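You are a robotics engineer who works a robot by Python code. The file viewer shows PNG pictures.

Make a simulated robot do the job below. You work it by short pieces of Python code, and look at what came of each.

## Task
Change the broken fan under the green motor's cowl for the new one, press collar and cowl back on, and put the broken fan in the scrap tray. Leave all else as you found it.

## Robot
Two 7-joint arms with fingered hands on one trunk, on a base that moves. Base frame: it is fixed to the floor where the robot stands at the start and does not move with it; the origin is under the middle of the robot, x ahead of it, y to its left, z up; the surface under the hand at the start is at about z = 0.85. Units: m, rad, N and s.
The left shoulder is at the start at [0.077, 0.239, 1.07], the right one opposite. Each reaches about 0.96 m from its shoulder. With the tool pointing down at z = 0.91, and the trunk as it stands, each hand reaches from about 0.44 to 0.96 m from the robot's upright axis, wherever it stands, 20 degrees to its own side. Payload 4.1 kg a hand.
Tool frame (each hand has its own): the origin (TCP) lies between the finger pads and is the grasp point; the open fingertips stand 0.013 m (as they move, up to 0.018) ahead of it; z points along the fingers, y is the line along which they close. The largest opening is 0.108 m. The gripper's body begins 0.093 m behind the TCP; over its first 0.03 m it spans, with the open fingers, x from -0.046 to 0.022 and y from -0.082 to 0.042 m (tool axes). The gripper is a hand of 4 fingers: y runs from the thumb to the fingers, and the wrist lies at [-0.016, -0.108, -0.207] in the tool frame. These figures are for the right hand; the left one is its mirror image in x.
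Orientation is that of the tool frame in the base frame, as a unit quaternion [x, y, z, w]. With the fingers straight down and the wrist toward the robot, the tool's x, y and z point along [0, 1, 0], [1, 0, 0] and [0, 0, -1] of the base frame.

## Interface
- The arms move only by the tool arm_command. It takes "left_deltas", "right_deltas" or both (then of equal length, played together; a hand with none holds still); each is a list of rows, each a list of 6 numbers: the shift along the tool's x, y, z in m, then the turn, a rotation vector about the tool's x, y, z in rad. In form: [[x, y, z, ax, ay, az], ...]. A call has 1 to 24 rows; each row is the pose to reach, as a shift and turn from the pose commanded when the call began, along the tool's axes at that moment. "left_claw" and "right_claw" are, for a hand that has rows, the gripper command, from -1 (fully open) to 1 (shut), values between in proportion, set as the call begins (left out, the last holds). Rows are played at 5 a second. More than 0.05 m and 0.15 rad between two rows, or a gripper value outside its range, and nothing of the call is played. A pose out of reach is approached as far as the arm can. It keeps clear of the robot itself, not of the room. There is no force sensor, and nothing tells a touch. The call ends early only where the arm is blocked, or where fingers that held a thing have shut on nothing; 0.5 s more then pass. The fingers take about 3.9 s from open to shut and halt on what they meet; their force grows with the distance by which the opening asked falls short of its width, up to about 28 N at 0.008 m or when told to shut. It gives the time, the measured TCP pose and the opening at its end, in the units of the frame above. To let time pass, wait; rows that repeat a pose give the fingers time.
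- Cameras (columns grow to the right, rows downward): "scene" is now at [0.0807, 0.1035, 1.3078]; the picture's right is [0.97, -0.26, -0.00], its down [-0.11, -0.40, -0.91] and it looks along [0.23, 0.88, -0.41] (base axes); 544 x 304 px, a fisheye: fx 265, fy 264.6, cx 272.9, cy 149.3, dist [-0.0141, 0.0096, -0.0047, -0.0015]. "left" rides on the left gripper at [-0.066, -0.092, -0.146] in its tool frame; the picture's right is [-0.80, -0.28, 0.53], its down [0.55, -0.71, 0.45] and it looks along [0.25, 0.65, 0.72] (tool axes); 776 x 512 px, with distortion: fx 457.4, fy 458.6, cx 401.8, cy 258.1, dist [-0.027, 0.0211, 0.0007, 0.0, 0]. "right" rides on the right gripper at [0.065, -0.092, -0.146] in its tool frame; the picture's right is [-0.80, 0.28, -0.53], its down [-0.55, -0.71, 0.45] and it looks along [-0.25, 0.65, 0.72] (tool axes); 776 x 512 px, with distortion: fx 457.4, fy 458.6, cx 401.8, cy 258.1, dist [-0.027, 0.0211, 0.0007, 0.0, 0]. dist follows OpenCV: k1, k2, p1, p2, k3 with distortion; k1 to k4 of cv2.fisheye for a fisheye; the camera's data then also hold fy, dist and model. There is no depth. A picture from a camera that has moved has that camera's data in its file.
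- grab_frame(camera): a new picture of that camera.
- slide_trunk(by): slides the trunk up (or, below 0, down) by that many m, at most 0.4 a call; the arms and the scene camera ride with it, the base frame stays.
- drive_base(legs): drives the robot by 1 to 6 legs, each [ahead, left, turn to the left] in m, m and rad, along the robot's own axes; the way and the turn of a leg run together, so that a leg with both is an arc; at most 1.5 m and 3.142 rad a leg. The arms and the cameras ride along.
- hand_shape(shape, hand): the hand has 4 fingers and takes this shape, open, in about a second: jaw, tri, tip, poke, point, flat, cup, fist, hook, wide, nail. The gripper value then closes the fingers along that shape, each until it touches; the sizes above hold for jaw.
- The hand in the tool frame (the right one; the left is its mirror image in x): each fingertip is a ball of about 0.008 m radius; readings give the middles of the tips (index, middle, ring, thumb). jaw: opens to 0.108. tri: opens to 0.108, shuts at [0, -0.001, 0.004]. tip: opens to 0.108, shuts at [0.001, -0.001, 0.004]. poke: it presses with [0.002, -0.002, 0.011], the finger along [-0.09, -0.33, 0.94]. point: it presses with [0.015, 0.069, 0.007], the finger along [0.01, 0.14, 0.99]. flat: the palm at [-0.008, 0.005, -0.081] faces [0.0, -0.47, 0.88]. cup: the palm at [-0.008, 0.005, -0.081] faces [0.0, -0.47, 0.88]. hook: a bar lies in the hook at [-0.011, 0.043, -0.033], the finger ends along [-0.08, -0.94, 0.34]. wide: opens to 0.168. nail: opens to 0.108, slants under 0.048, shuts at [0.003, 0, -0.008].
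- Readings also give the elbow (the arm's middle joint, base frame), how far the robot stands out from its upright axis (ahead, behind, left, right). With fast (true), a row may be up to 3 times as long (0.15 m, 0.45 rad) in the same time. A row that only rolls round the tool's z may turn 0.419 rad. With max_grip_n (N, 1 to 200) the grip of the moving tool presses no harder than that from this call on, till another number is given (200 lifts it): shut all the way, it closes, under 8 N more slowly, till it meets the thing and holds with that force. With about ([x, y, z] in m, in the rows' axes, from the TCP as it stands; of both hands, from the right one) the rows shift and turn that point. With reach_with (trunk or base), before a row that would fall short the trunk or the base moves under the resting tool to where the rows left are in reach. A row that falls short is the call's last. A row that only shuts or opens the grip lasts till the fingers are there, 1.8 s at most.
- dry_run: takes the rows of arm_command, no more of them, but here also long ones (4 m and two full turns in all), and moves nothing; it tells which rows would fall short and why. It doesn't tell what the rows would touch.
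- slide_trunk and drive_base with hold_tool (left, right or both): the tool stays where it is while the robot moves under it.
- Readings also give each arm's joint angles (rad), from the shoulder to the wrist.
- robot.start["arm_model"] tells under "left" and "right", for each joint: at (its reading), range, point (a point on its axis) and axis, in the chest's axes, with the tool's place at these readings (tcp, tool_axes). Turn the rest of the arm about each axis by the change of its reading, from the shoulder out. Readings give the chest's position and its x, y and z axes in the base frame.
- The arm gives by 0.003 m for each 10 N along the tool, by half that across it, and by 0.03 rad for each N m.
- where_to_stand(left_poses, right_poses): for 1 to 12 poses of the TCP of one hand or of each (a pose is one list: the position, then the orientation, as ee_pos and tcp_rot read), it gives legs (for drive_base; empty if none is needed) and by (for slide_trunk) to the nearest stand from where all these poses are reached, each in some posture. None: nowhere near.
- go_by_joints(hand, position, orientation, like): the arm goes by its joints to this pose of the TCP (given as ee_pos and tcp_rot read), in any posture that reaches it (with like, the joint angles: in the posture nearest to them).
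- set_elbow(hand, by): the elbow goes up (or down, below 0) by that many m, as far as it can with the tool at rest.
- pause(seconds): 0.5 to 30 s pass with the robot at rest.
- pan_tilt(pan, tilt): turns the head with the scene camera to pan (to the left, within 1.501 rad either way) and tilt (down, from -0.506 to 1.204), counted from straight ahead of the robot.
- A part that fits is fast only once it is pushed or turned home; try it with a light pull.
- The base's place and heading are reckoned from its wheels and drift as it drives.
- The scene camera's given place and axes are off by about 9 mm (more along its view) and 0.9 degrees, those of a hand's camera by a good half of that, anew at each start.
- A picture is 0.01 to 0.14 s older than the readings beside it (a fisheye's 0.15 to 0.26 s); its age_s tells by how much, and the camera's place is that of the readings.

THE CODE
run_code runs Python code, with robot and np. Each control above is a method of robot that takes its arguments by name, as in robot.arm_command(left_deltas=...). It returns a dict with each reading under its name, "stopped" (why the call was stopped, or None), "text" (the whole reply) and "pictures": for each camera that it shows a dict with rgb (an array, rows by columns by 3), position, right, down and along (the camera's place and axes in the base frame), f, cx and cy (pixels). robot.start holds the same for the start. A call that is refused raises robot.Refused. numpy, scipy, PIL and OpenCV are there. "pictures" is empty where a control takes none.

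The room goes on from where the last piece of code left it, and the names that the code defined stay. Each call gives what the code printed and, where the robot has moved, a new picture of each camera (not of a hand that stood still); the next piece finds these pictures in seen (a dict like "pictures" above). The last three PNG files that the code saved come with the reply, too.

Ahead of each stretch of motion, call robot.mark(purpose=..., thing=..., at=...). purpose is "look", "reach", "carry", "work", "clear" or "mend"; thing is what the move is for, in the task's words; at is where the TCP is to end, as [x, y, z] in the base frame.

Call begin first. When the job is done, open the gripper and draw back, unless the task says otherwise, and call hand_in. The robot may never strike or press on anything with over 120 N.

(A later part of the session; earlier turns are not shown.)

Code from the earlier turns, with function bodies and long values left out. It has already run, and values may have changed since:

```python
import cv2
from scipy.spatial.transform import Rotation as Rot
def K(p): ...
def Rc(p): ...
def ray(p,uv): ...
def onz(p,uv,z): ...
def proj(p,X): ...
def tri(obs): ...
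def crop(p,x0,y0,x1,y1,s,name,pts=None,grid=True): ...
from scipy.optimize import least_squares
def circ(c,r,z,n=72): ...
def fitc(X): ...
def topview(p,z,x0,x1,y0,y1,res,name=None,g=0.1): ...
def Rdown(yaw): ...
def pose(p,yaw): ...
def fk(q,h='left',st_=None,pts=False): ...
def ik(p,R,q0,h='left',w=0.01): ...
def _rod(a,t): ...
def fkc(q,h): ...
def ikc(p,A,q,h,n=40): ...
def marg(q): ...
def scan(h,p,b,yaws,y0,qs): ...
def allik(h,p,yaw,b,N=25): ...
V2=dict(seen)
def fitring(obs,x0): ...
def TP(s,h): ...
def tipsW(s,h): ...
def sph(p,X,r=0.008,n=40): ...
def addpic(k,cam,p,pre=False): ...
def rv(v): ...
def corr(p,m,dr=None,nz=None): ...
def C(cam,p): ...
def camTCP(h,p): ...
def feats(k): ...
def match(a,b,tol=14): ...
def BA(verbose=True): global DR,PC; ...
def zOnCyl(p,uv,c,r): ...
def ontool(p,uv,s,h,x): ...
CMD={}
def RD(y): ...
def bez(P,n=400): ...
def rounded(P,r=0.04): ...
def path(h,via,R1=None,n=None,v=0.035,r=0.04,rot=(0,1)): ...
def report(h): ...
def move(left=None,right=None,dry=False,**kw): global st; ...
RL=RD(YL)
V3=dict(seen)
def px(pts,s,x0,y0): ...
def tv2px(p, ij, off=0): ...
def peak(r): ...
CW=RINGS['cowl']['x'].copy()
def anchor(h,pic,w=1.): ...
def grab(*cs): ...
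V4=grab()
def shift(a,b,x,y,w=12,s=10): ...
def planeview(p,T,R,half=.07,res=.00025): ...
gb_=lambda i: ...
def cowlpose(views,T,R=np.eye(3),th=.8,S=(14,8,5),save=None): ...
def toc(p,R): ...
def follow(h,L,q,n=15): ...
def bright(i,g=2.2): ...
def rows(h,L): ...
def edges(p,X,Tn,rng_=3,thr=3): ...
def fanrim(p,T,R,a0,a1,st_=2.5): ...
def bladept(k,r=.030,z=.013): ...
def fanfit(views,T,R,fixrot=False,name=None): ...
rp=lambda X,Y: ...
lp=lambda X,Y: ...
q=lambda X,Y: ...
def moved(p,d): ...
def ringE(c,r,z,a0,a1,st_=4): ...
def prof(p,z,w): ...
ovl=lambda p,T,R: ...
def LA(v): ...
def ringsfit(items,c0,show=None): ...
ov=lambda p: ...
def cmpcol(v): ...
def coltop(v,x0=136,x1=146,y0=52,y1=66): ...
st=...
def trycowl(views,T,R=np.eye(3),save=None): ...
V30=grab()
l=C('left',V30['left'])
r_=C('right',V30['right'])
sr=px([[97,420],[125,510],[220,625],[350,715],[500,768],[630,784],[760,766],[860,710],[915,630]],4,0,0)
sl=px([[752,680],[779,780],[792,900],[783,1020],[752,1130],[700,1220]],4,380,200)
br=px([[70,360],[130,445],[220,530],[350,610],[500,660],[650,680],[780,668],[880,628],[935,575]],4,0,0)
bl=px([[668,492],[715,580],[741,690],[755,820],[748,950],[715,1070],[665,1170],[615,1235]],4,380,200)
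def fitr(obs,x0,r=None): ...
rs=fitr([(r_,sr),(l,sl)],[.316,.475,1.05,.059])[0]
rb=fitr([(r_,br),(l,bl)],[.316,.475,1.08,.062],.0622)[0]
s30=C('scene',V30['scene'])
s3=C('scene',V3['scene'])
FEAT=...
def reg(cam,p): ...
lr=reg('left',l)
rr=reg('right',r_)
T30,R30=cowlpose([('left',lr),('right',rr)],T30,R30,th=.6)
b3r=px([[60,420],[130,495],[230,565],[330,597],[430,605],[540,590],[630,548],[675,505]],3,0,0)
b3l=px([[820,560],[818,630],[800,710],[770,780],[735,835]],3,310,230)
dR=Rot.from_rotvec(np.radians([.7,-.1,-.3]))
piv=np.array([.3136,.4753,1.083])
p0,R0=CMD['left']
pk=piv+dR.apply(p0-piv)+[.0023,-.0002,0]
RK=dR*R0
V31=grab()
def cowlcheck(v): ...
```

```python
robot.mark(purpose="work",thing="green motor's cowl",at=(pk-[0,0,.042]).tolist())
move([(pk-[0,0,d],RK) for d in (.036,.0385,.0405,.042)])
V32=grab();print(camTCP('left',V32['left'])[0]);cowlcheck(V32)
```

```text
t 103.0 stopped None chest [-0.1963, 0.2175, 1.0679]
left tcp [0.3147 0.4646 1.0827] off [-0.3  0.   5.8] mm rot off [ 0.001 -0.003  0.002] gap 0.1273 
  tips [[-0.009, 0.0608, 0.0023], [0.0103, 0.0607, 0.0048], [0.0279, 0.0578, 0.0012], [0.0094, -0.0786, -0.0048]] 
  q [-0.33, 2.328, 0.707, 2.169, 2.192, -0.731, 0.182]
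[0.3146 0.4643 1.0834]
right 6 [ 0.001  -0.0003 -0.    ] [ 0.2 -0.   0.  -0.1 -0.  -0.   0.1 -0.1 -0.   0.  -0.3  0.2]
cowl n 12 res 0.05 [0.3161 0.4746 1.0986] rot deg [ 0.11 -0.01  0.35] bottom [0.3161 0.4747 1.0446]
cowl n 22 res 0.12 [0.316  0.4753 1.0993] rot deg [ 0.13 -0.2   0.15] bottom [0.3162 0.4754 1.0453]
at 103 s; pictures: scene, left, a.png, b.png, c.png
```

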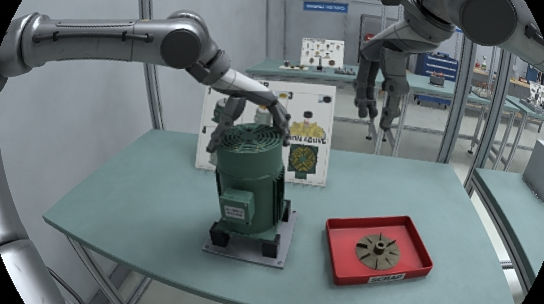

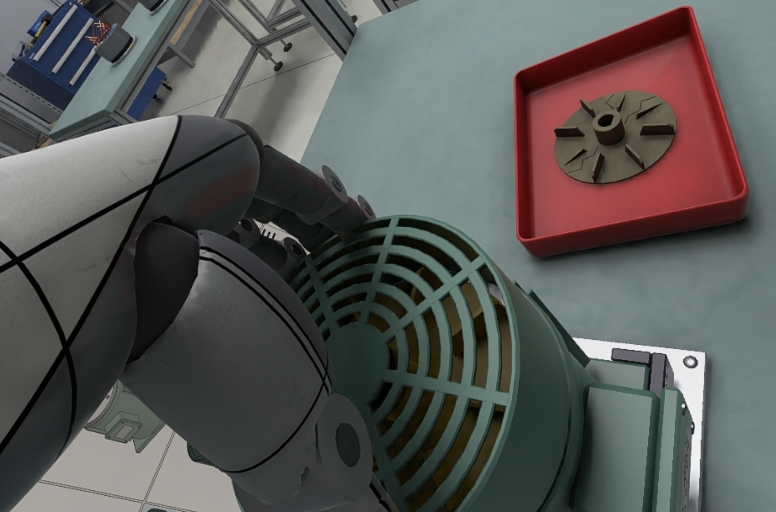

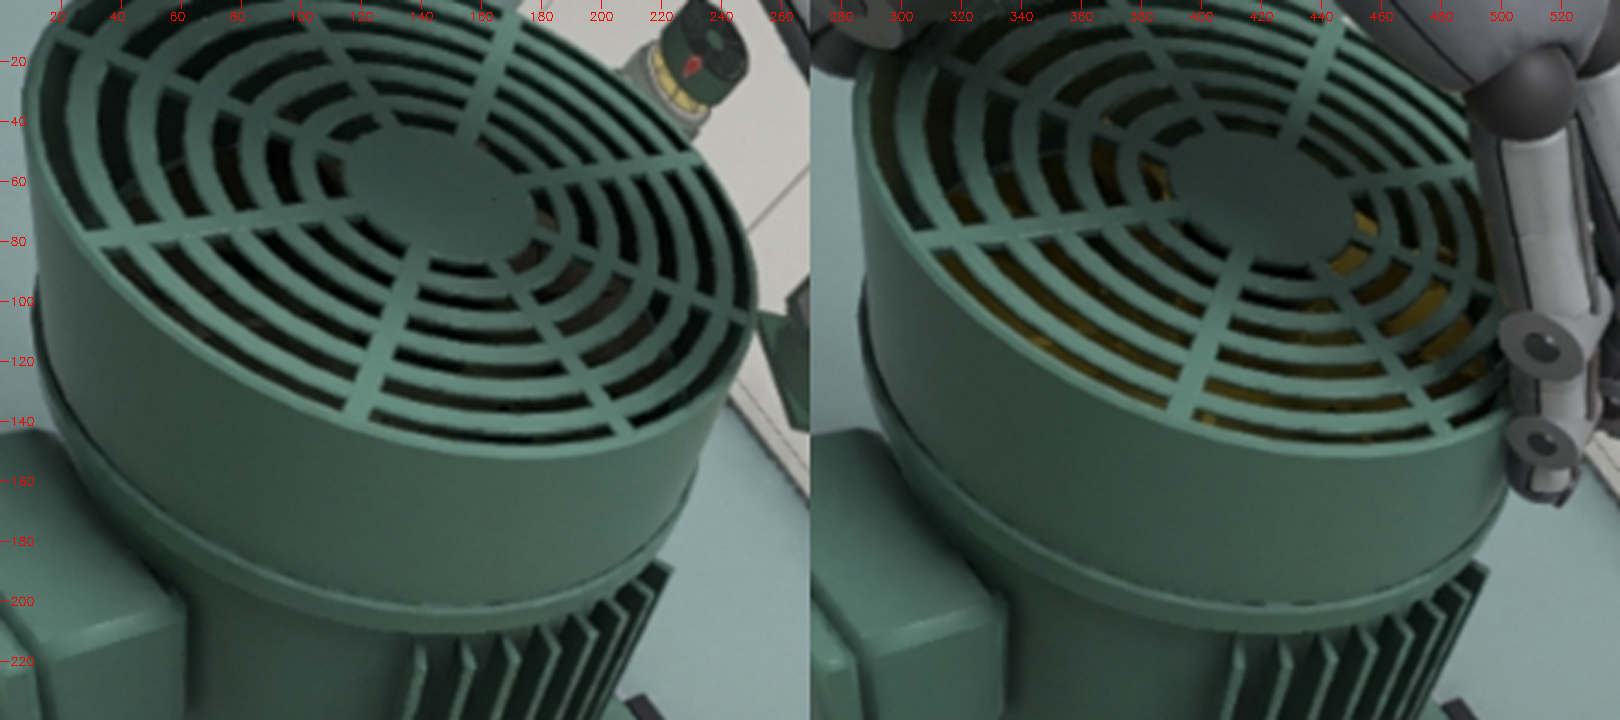

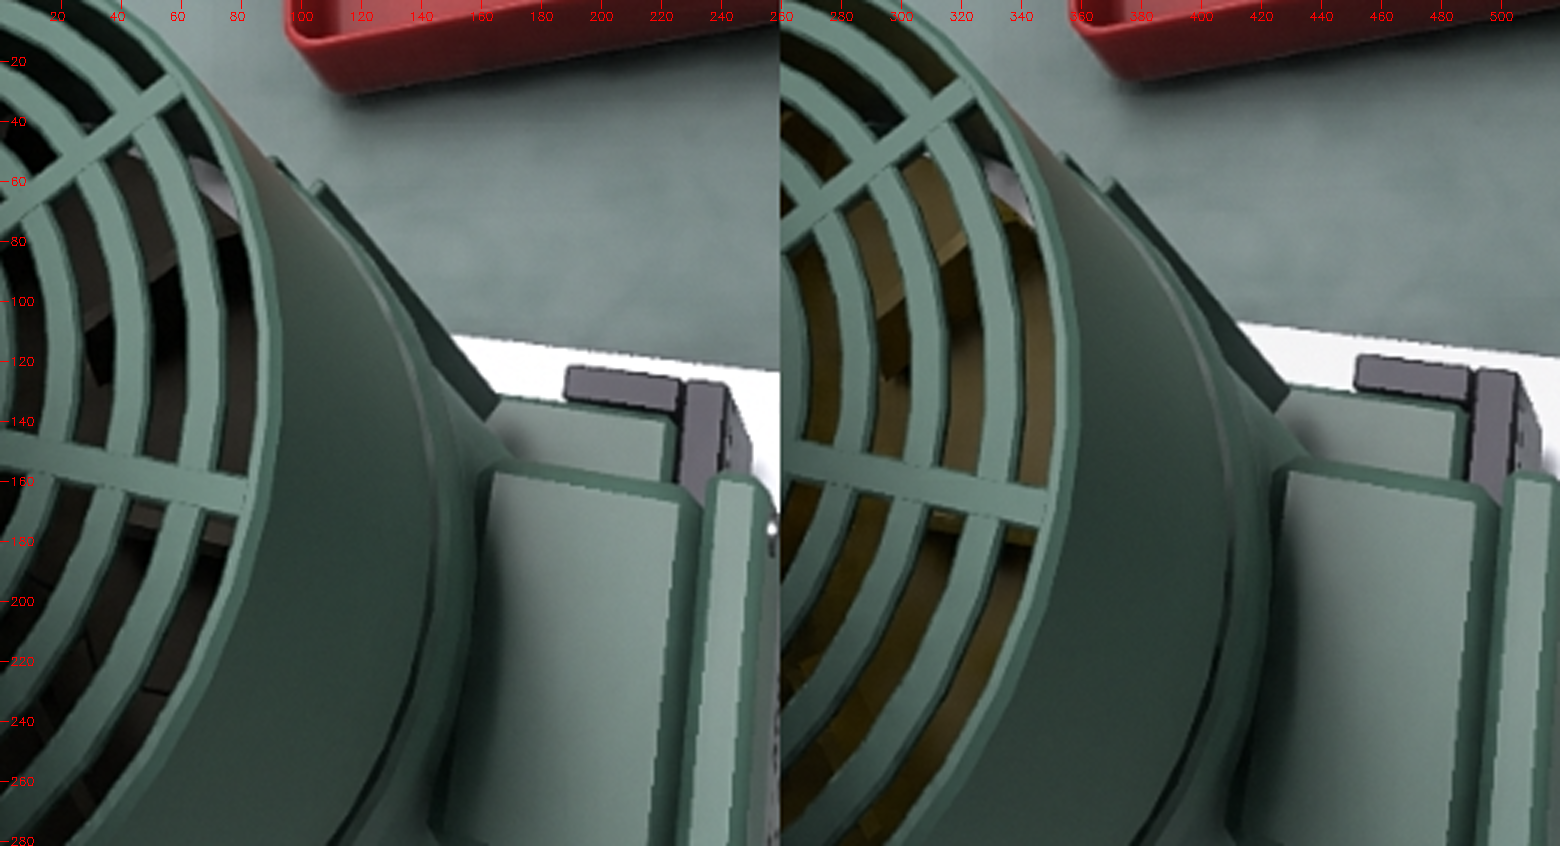

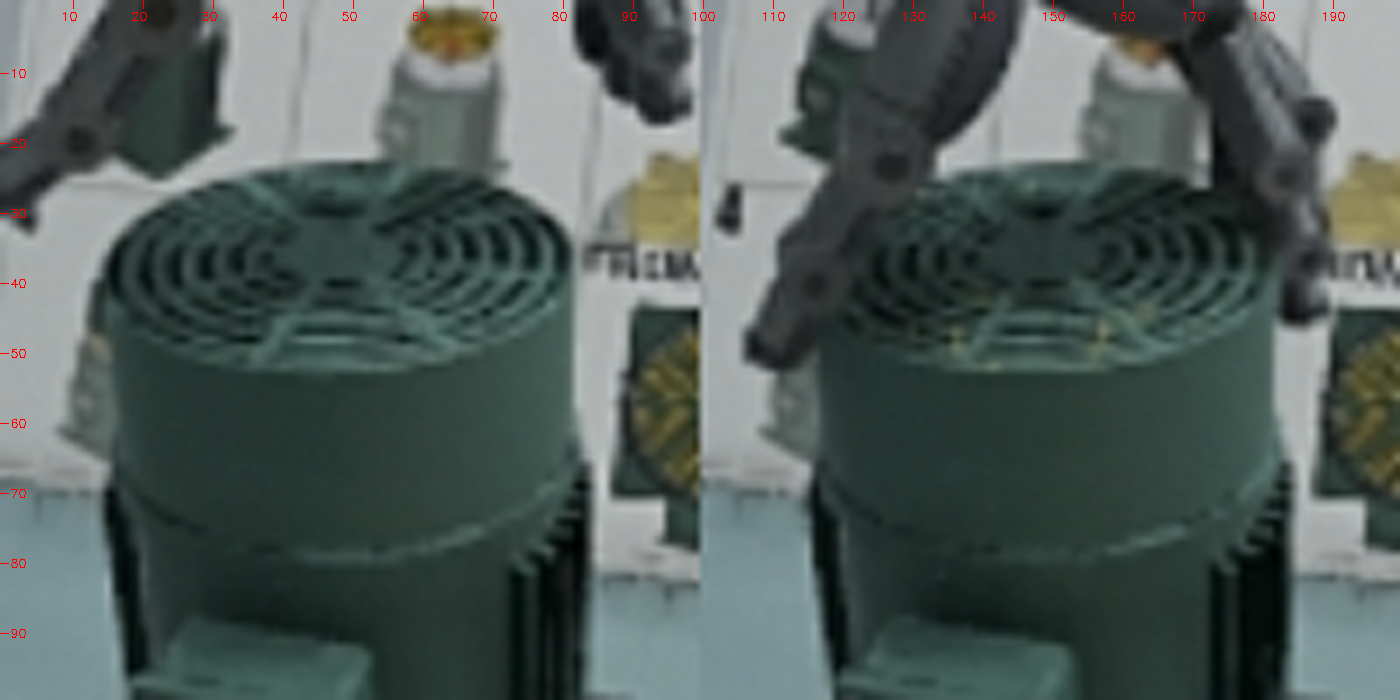

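```python
move([(pk-[0,0,d],RK) for d in (.038,.035,.033)])
V33=grab();print(camTCP('left',V33['left'])[0]);cowlcheck(V33)
```

```text
t 104.0 stopped None chest [-0.1945, 0.2171, 1.0673]
left tcp [0.3147 0.4634 1.0843] off [-0.3 -1.2 -1.6] mm rot off [-0.002 -0.     0.004] gap 0.1237 
  tips [[-0.009, 0.0608, 0.0023], [0.008, 0.0607, 0.0039], [0.0269, 0.0585, 0.0019], [0.0092, -0.0779, -0.0048]] 
  q [-0.325, 2.325, 0.709, 2.168, 2.199, -0.74, 0.182]
[0.3145 0.4651 1.0846]
right 6 [-0.0002  0.0002 -0.0001] [ 0.5  0.  -0.2  0.3  0.  -0.  -0.  -0.1  0.  -0.  -0.2 -0.1]
cowl n 12 res 0.06 [0.3159 0.4754 1.0991] rot deg [ 0.25 -0.05  0.34] bottom [0.3159 0.4756 1.0451]
cowl n 22 res 0.08 [0.316  0.4753 1.0991] rot deg [ 0.24 -0.22  0.21] bottom [0.3162 0.4755 1.0451]
at 104 s; pictures: scene, left, a.png, b.png, c.png
```

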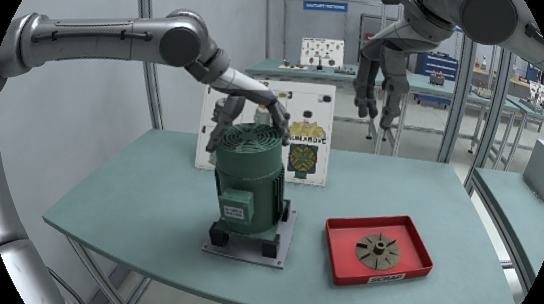

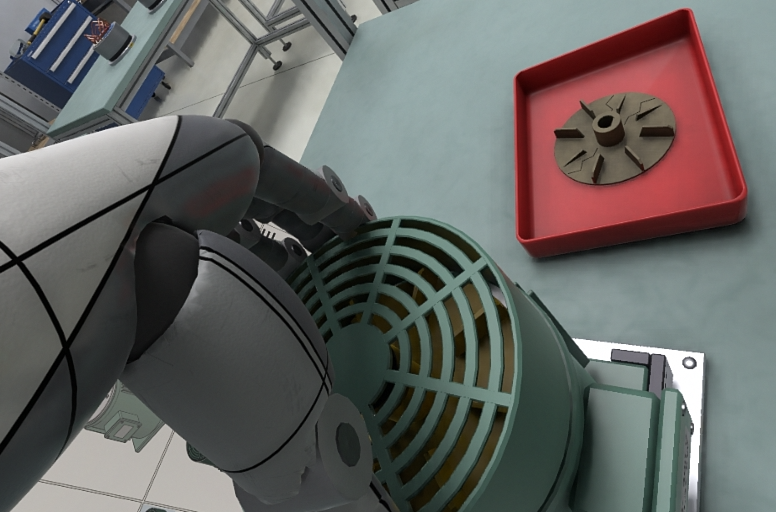

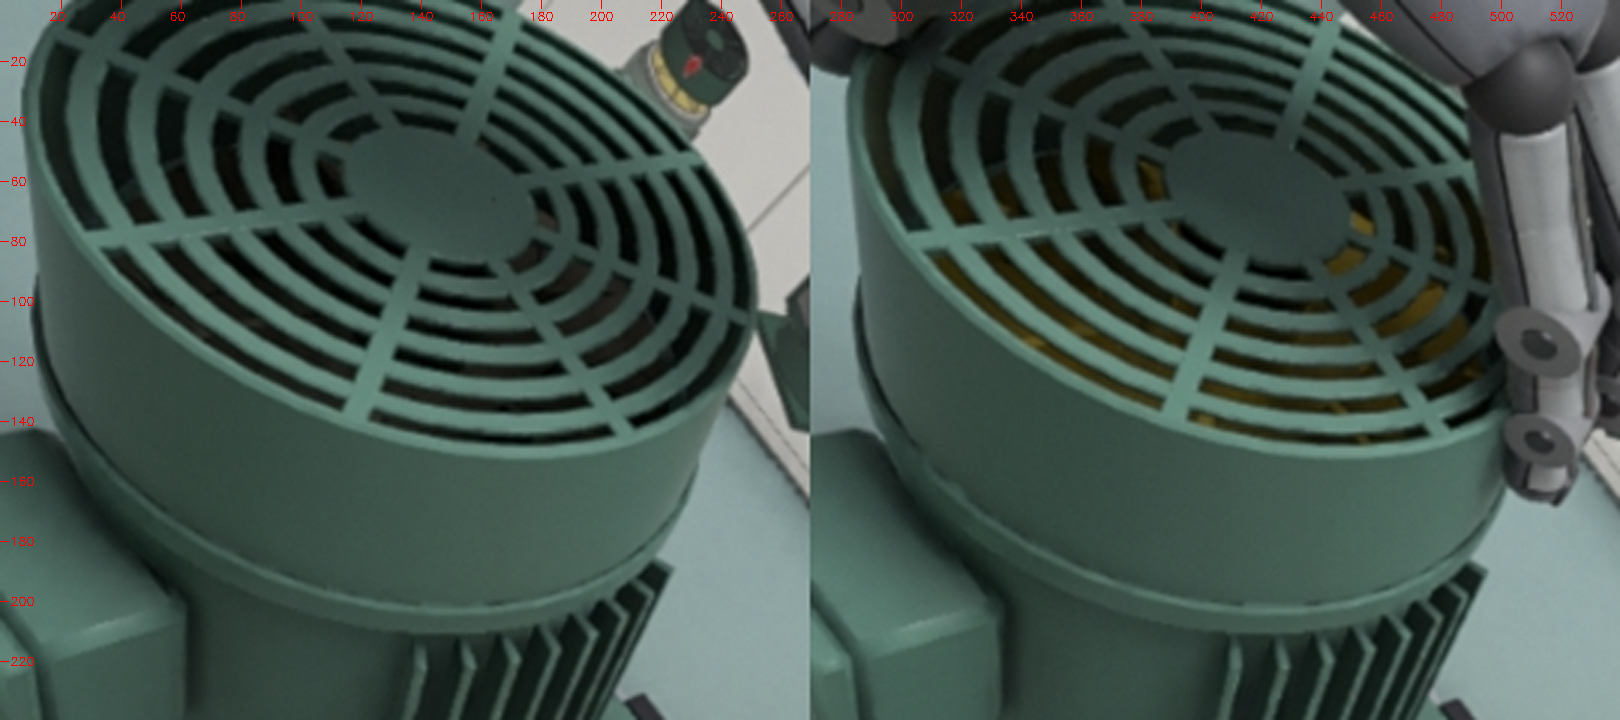

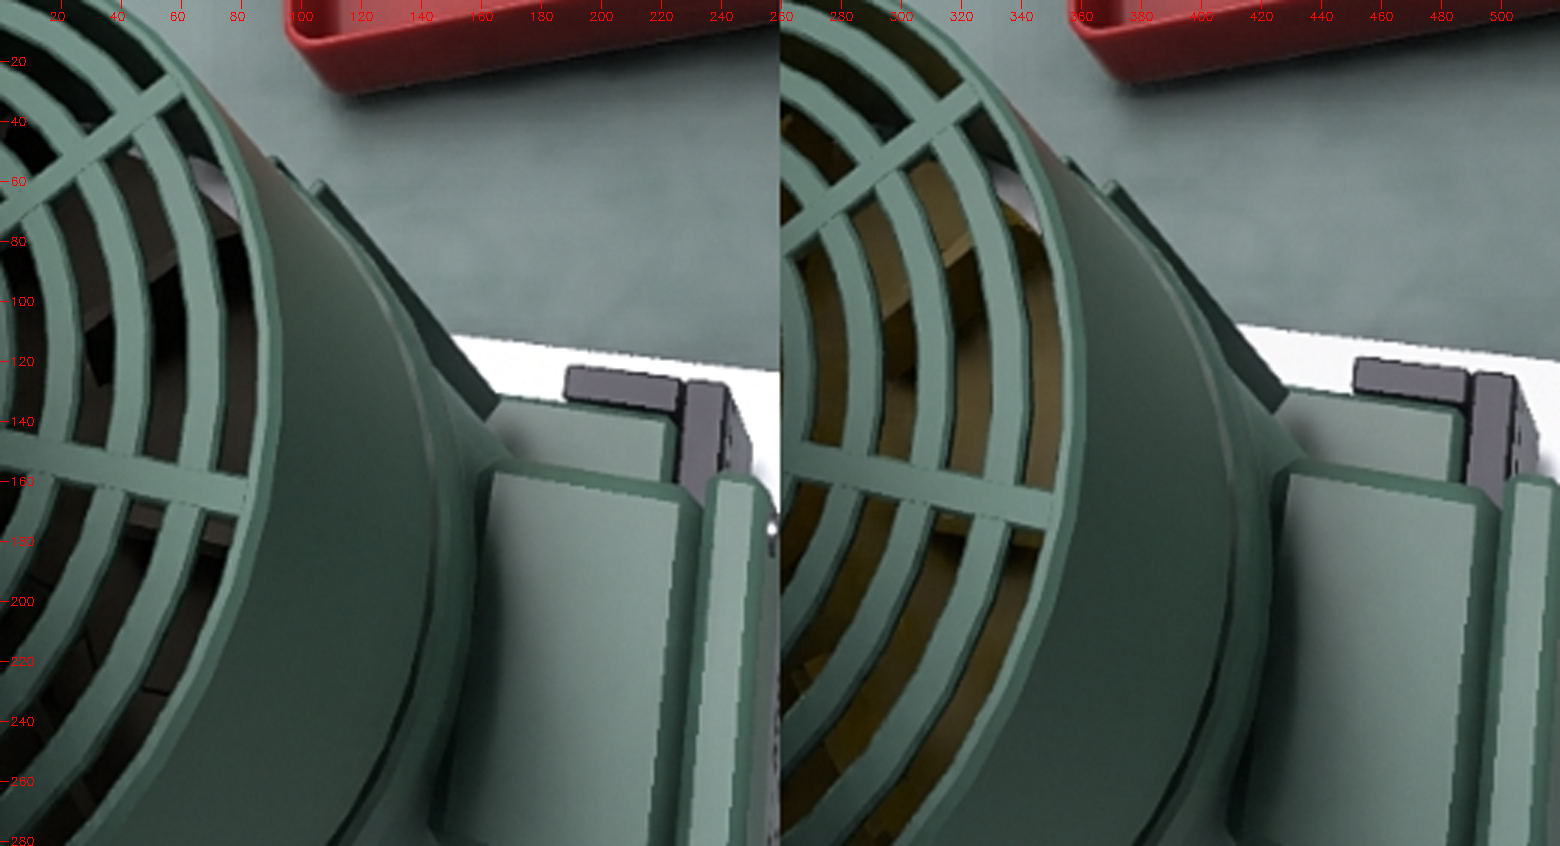

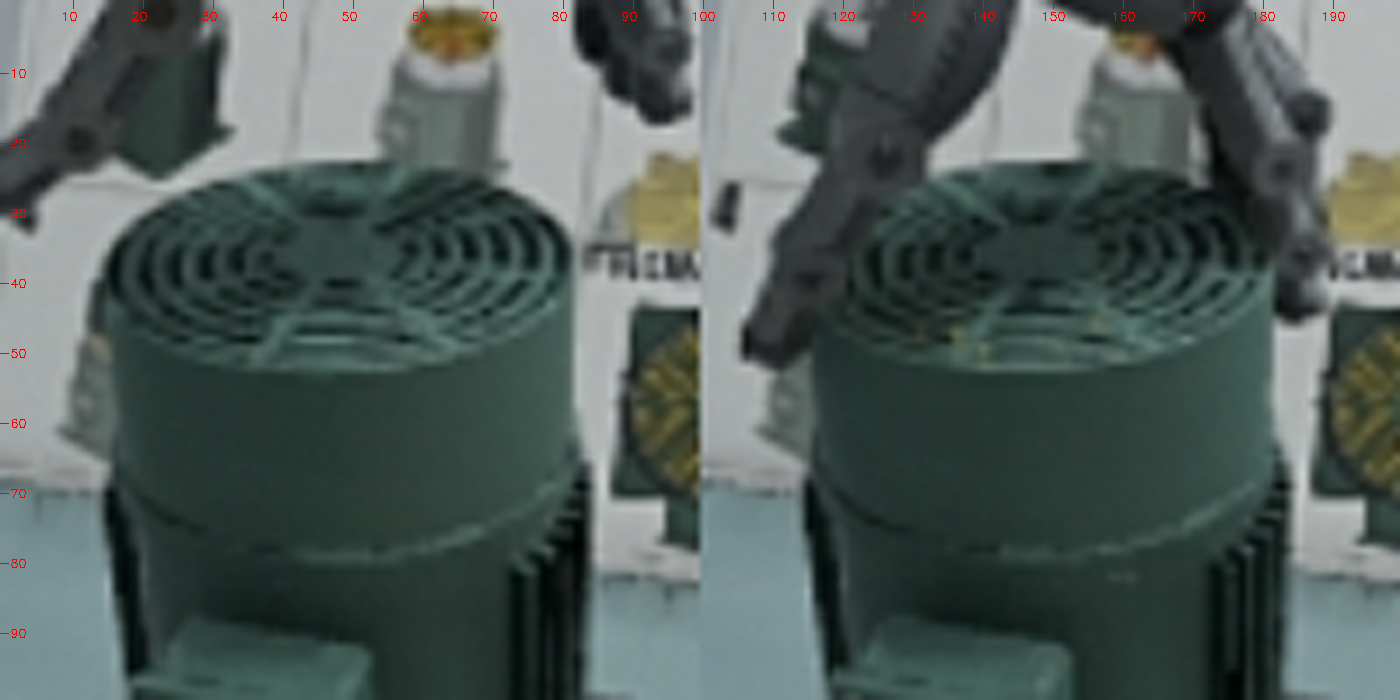

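```python
move([(pk-[0,0,.0317],RK)])
V34=grab();print(camTCP('left',V34['left'])[0])
l=C('left',V34['left']);r_=reg('right',C('right',V34['right']))
T,R=trycowl([('left',l)],CW[:3]);cowlpose([('right',r_)],T,R,th=.6);
```

```text
t 104.8 stopped None chest [-0.1944, 0.2173, 1.0674]
left tcp [0.3148 0.4633 1.0844] off [-0.2 -1.3 -2.8] mm rot off [-0.002 -0.     0.004] gap 0.1237 
  tips [[-0.009, 0.0608, 0.0023], [0.008, 0.0607, 0.0039], [0.0269, 0.0585, 0.0019], [0.0092, -0.0779, -0.0048]] 
  q [-0.326, 2.327, 0.71, 2.166, 2.201, -0.74, 0.182]
[0.3146 0.465  1.0847]
right 6 [-0.0004 -0.0001  0.0005] [ 0.6  0.1 -0.   0.   0.1  0.1 -0.  -0.  -0.1  0.2 -0.3 -0.5]
cowl n 12 res 0.07 [0.3159 0.4753 1.099 ] rot deg [ 0.28 -0.03  0.33] bottom [0.3159 0.4756 1.045 ]
cowl n 22 res 0.09 [0.3159 0.4752 1.0996] rot deg [ 0.27 -0.26  0.18] bottom [0.3161 0.4754 1.0456]
at 105 s; pictures: scene
```

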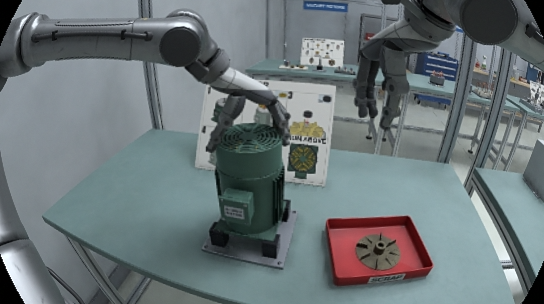

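```python
END=np.array([0.27,0.58,1.23])
robot.mark(purpose="clear",thing="green motor's cowl",at=END.tolist())
move([CMD['left']],left_claw=-1)
if st['left_finger_gap']>.15:
    move(path('left',[CMD['left'][0]+RL.apply([0,-.004,0])+[0,0,.08],END],RL,n=9,r=.04))
    V35=grab();cowlcheck(V35)
    print([shift(V2['scene'],V35['scene'],x,y,8,5) for x,y in ((236,210),(330,222),(430,270),(322,182),(270,250))])
```

```text
t 107.2 stopped None chest [-0.1941, 0.217, 1.0674]
left tcp [0.3151 0.4636 1.086 ] off [ 0.1 -1.  -1.2] mm rot off [-0.002 -0.     0.002] gap 0.1641 
  tips [[-0.0087, 0.0919, -0.0187], [0.0095, 0.0909, -0.0186], [0.0269, 0.0918, -0.0238], [0.0101, -0.089, -0.0155]] 
  q [-0.326, 2.327, 0.714, 2.162, 2.204, -0.744, 0.178]
t 109.4 stopped None chest [-0.1945, 0.2175, 1.0675]
left tcp [0.27   0.5799 1.229 ] off [ 0.  -0.1 -1. ] mm rot off [ 0.002  0.001 -0.002] gap 0.1641 
  tips [[-0.0087, 0.0919, -0.0187], [0.0095, 0.0909, -0.0186], [0.0269, 0.0918, -0.0238], [0.0101, -0.089, -0.0155]] 
  q [-0.108, 2.126, 0.815, 1.813, 2.372, -1.337, -0.045]
right 6 [-0.0001  0.0003 -0.0003] [ 0.2  0.1 -0.1 -0.1 -0.  -0.1 -0.1 -0.1  0.1  0.  -0.1  0.1]
cowl n 14 res 0.04 [0.3165 0.4747 1.0989] rot deg [0.2  0.06 0.23] bottom [0.3164 0.4748 1.0449]
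cowl n 24 res 0.06 [0.3159 0.4749 1.0994] rot deg [0.03 0.07 0.27] bottom [0.3158 0.4749 1.0454]
[array([-0.91,  0.08,  0.96]), array([-0.41,  0.03,  0.99]), array([-0.3 , -0.12,  0.99]), array([-0.84,  0.27,  0.91]), array([-0.07,  0.16,  0.97])]
at 109 s; pictures: scene, left, a.png, b.png, c.png
```

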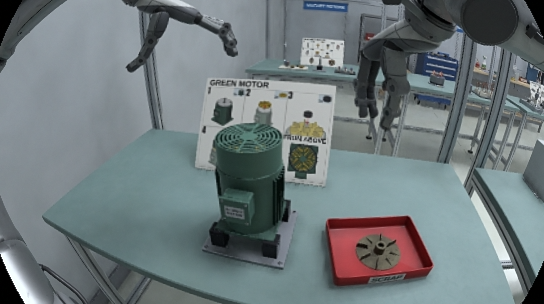

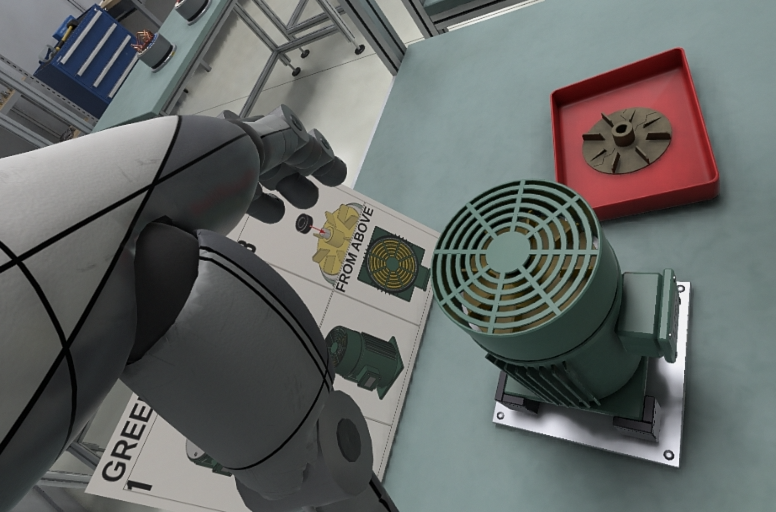

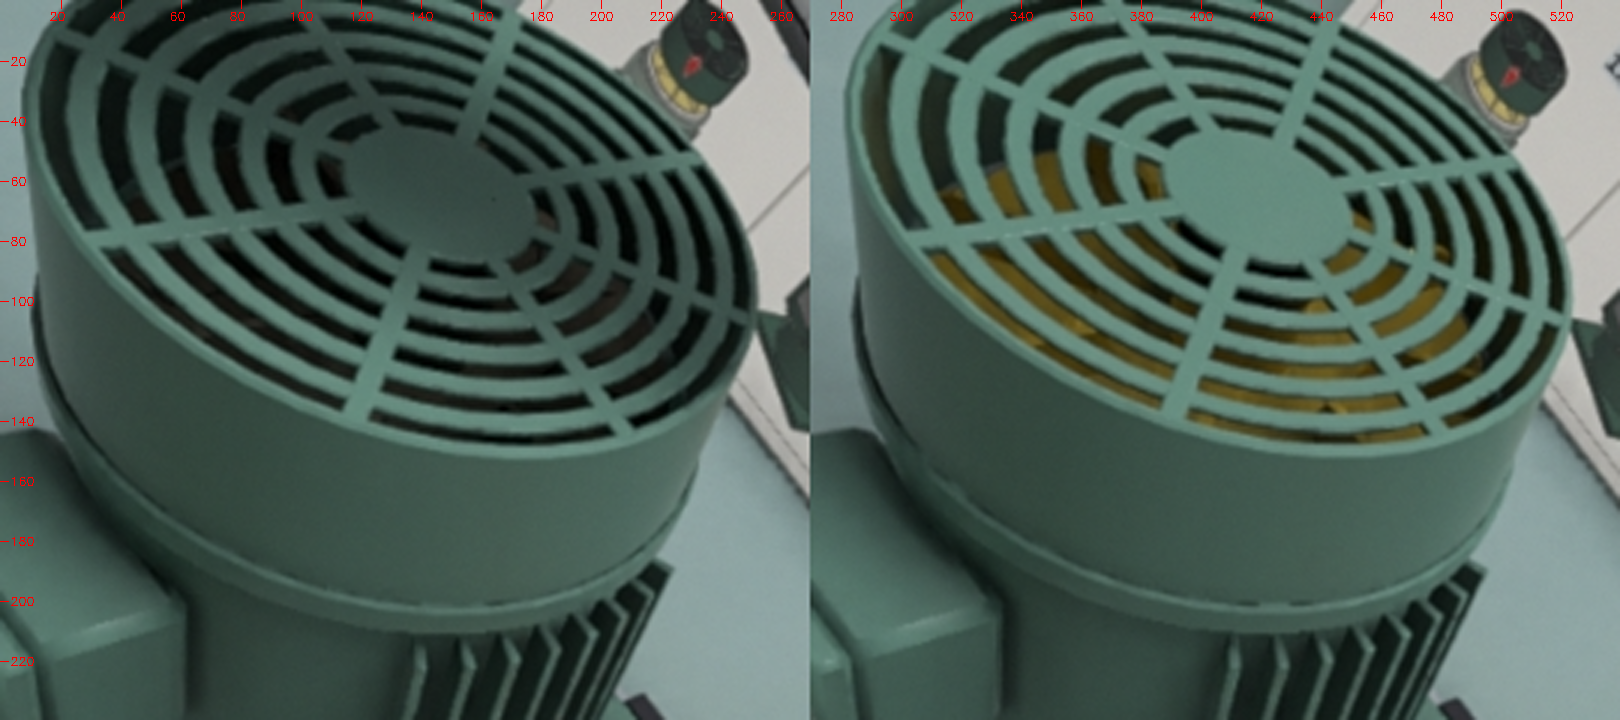

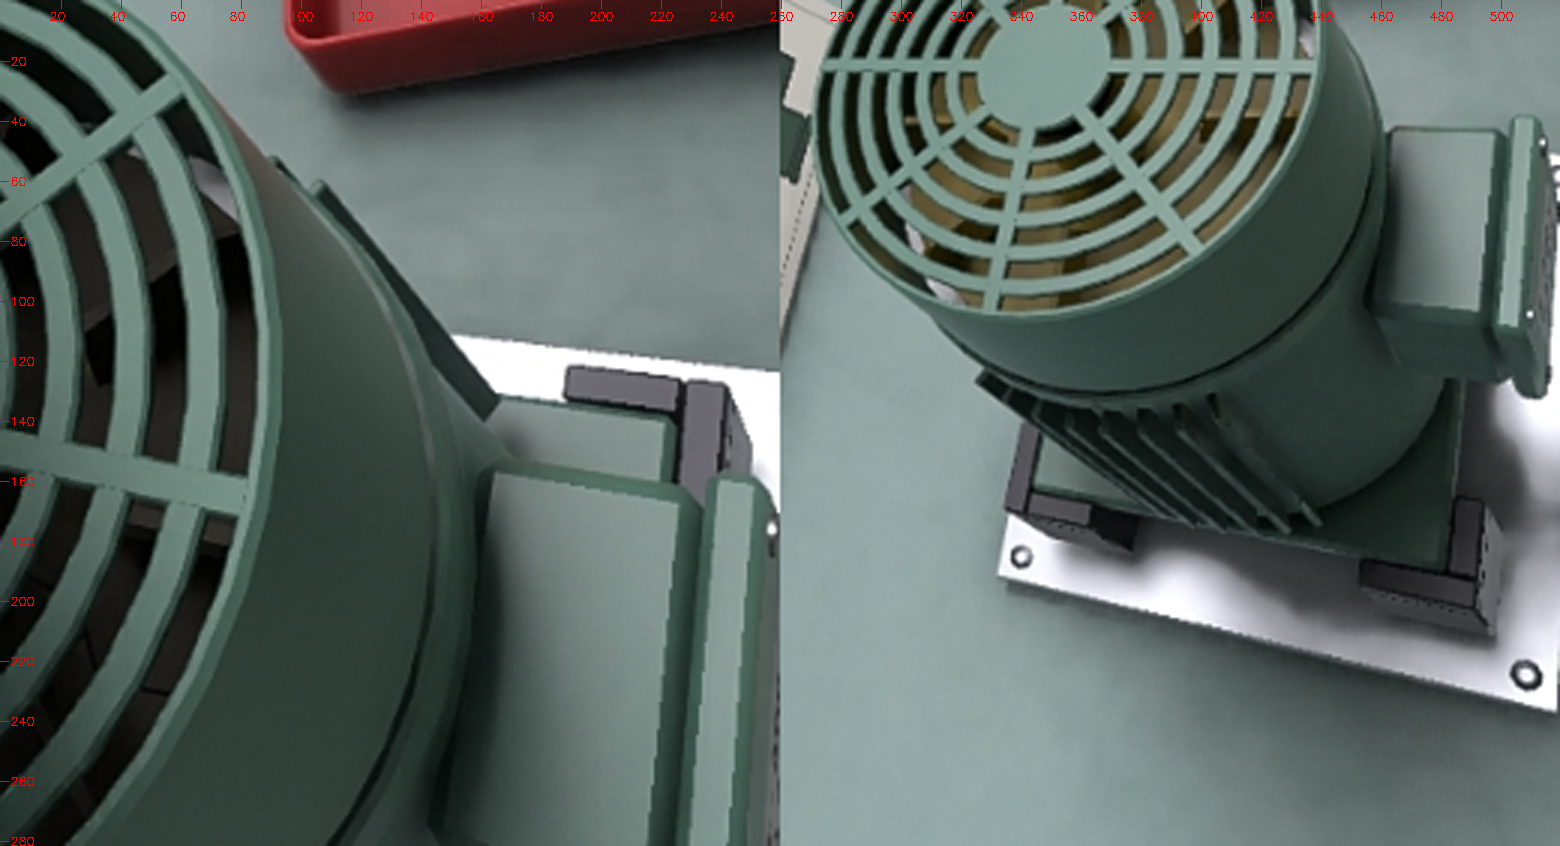

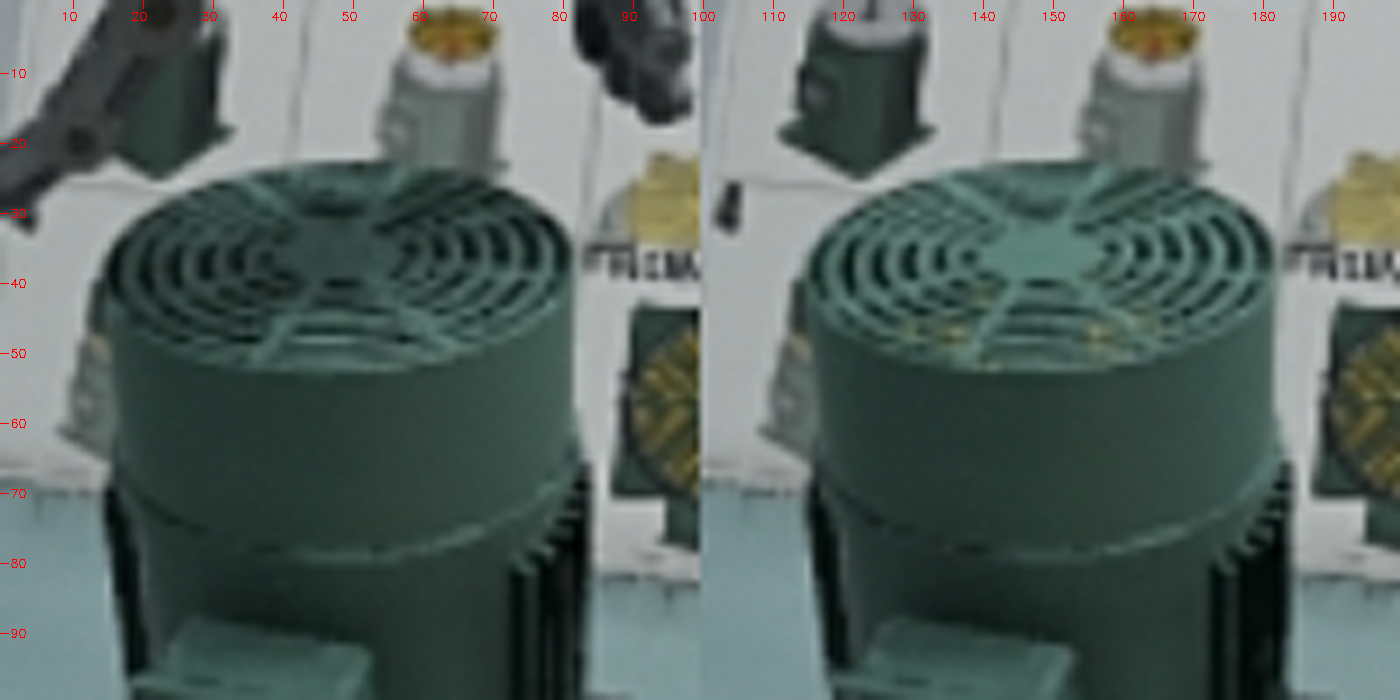

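```python
robot.mark(purpose="clear",thing="new fan",at=CMD['right'][0].tolist())
move(right=[CMD['right']],right_claw=-1)
```

```text
t 111.1 stopped None chest [-0.1955, 0.2175, 1.0688]
right tcp [0.3085 0.2589 1.1815] off [-0.4 -0.1  0. ] mm rot off [ 0.002 -0.001  0.008] gap 0.1059 
  tips [[0.0091, 0.059, 0.0048], [-0.009, 0.0616, 0.0043], [-0.0274, -0.0073, -0.0592], [-0.0072, -0.0613, 0.0024]] 
  q [1.925, 0.843, -0.983, 2.053, 1.621, -1.464, 1.119]
at 111 s; pictures: scene, right
```

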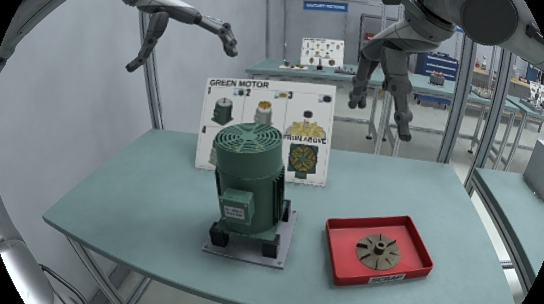

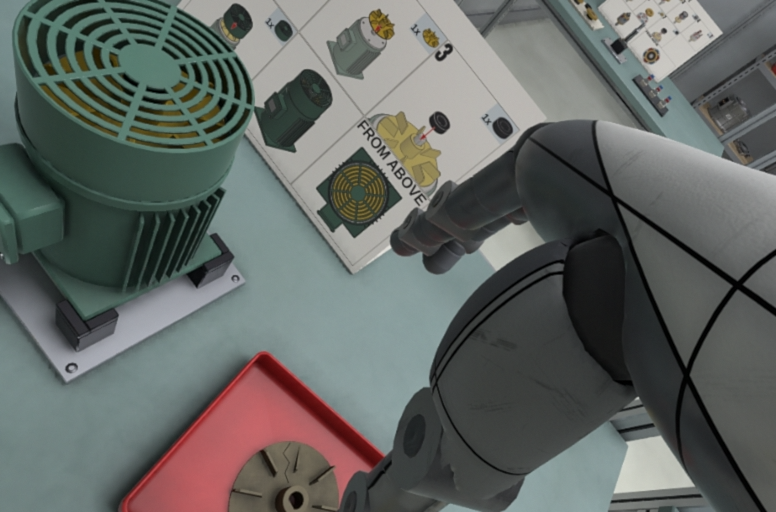

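Request:
hand_in()

```text
Handed in.
```

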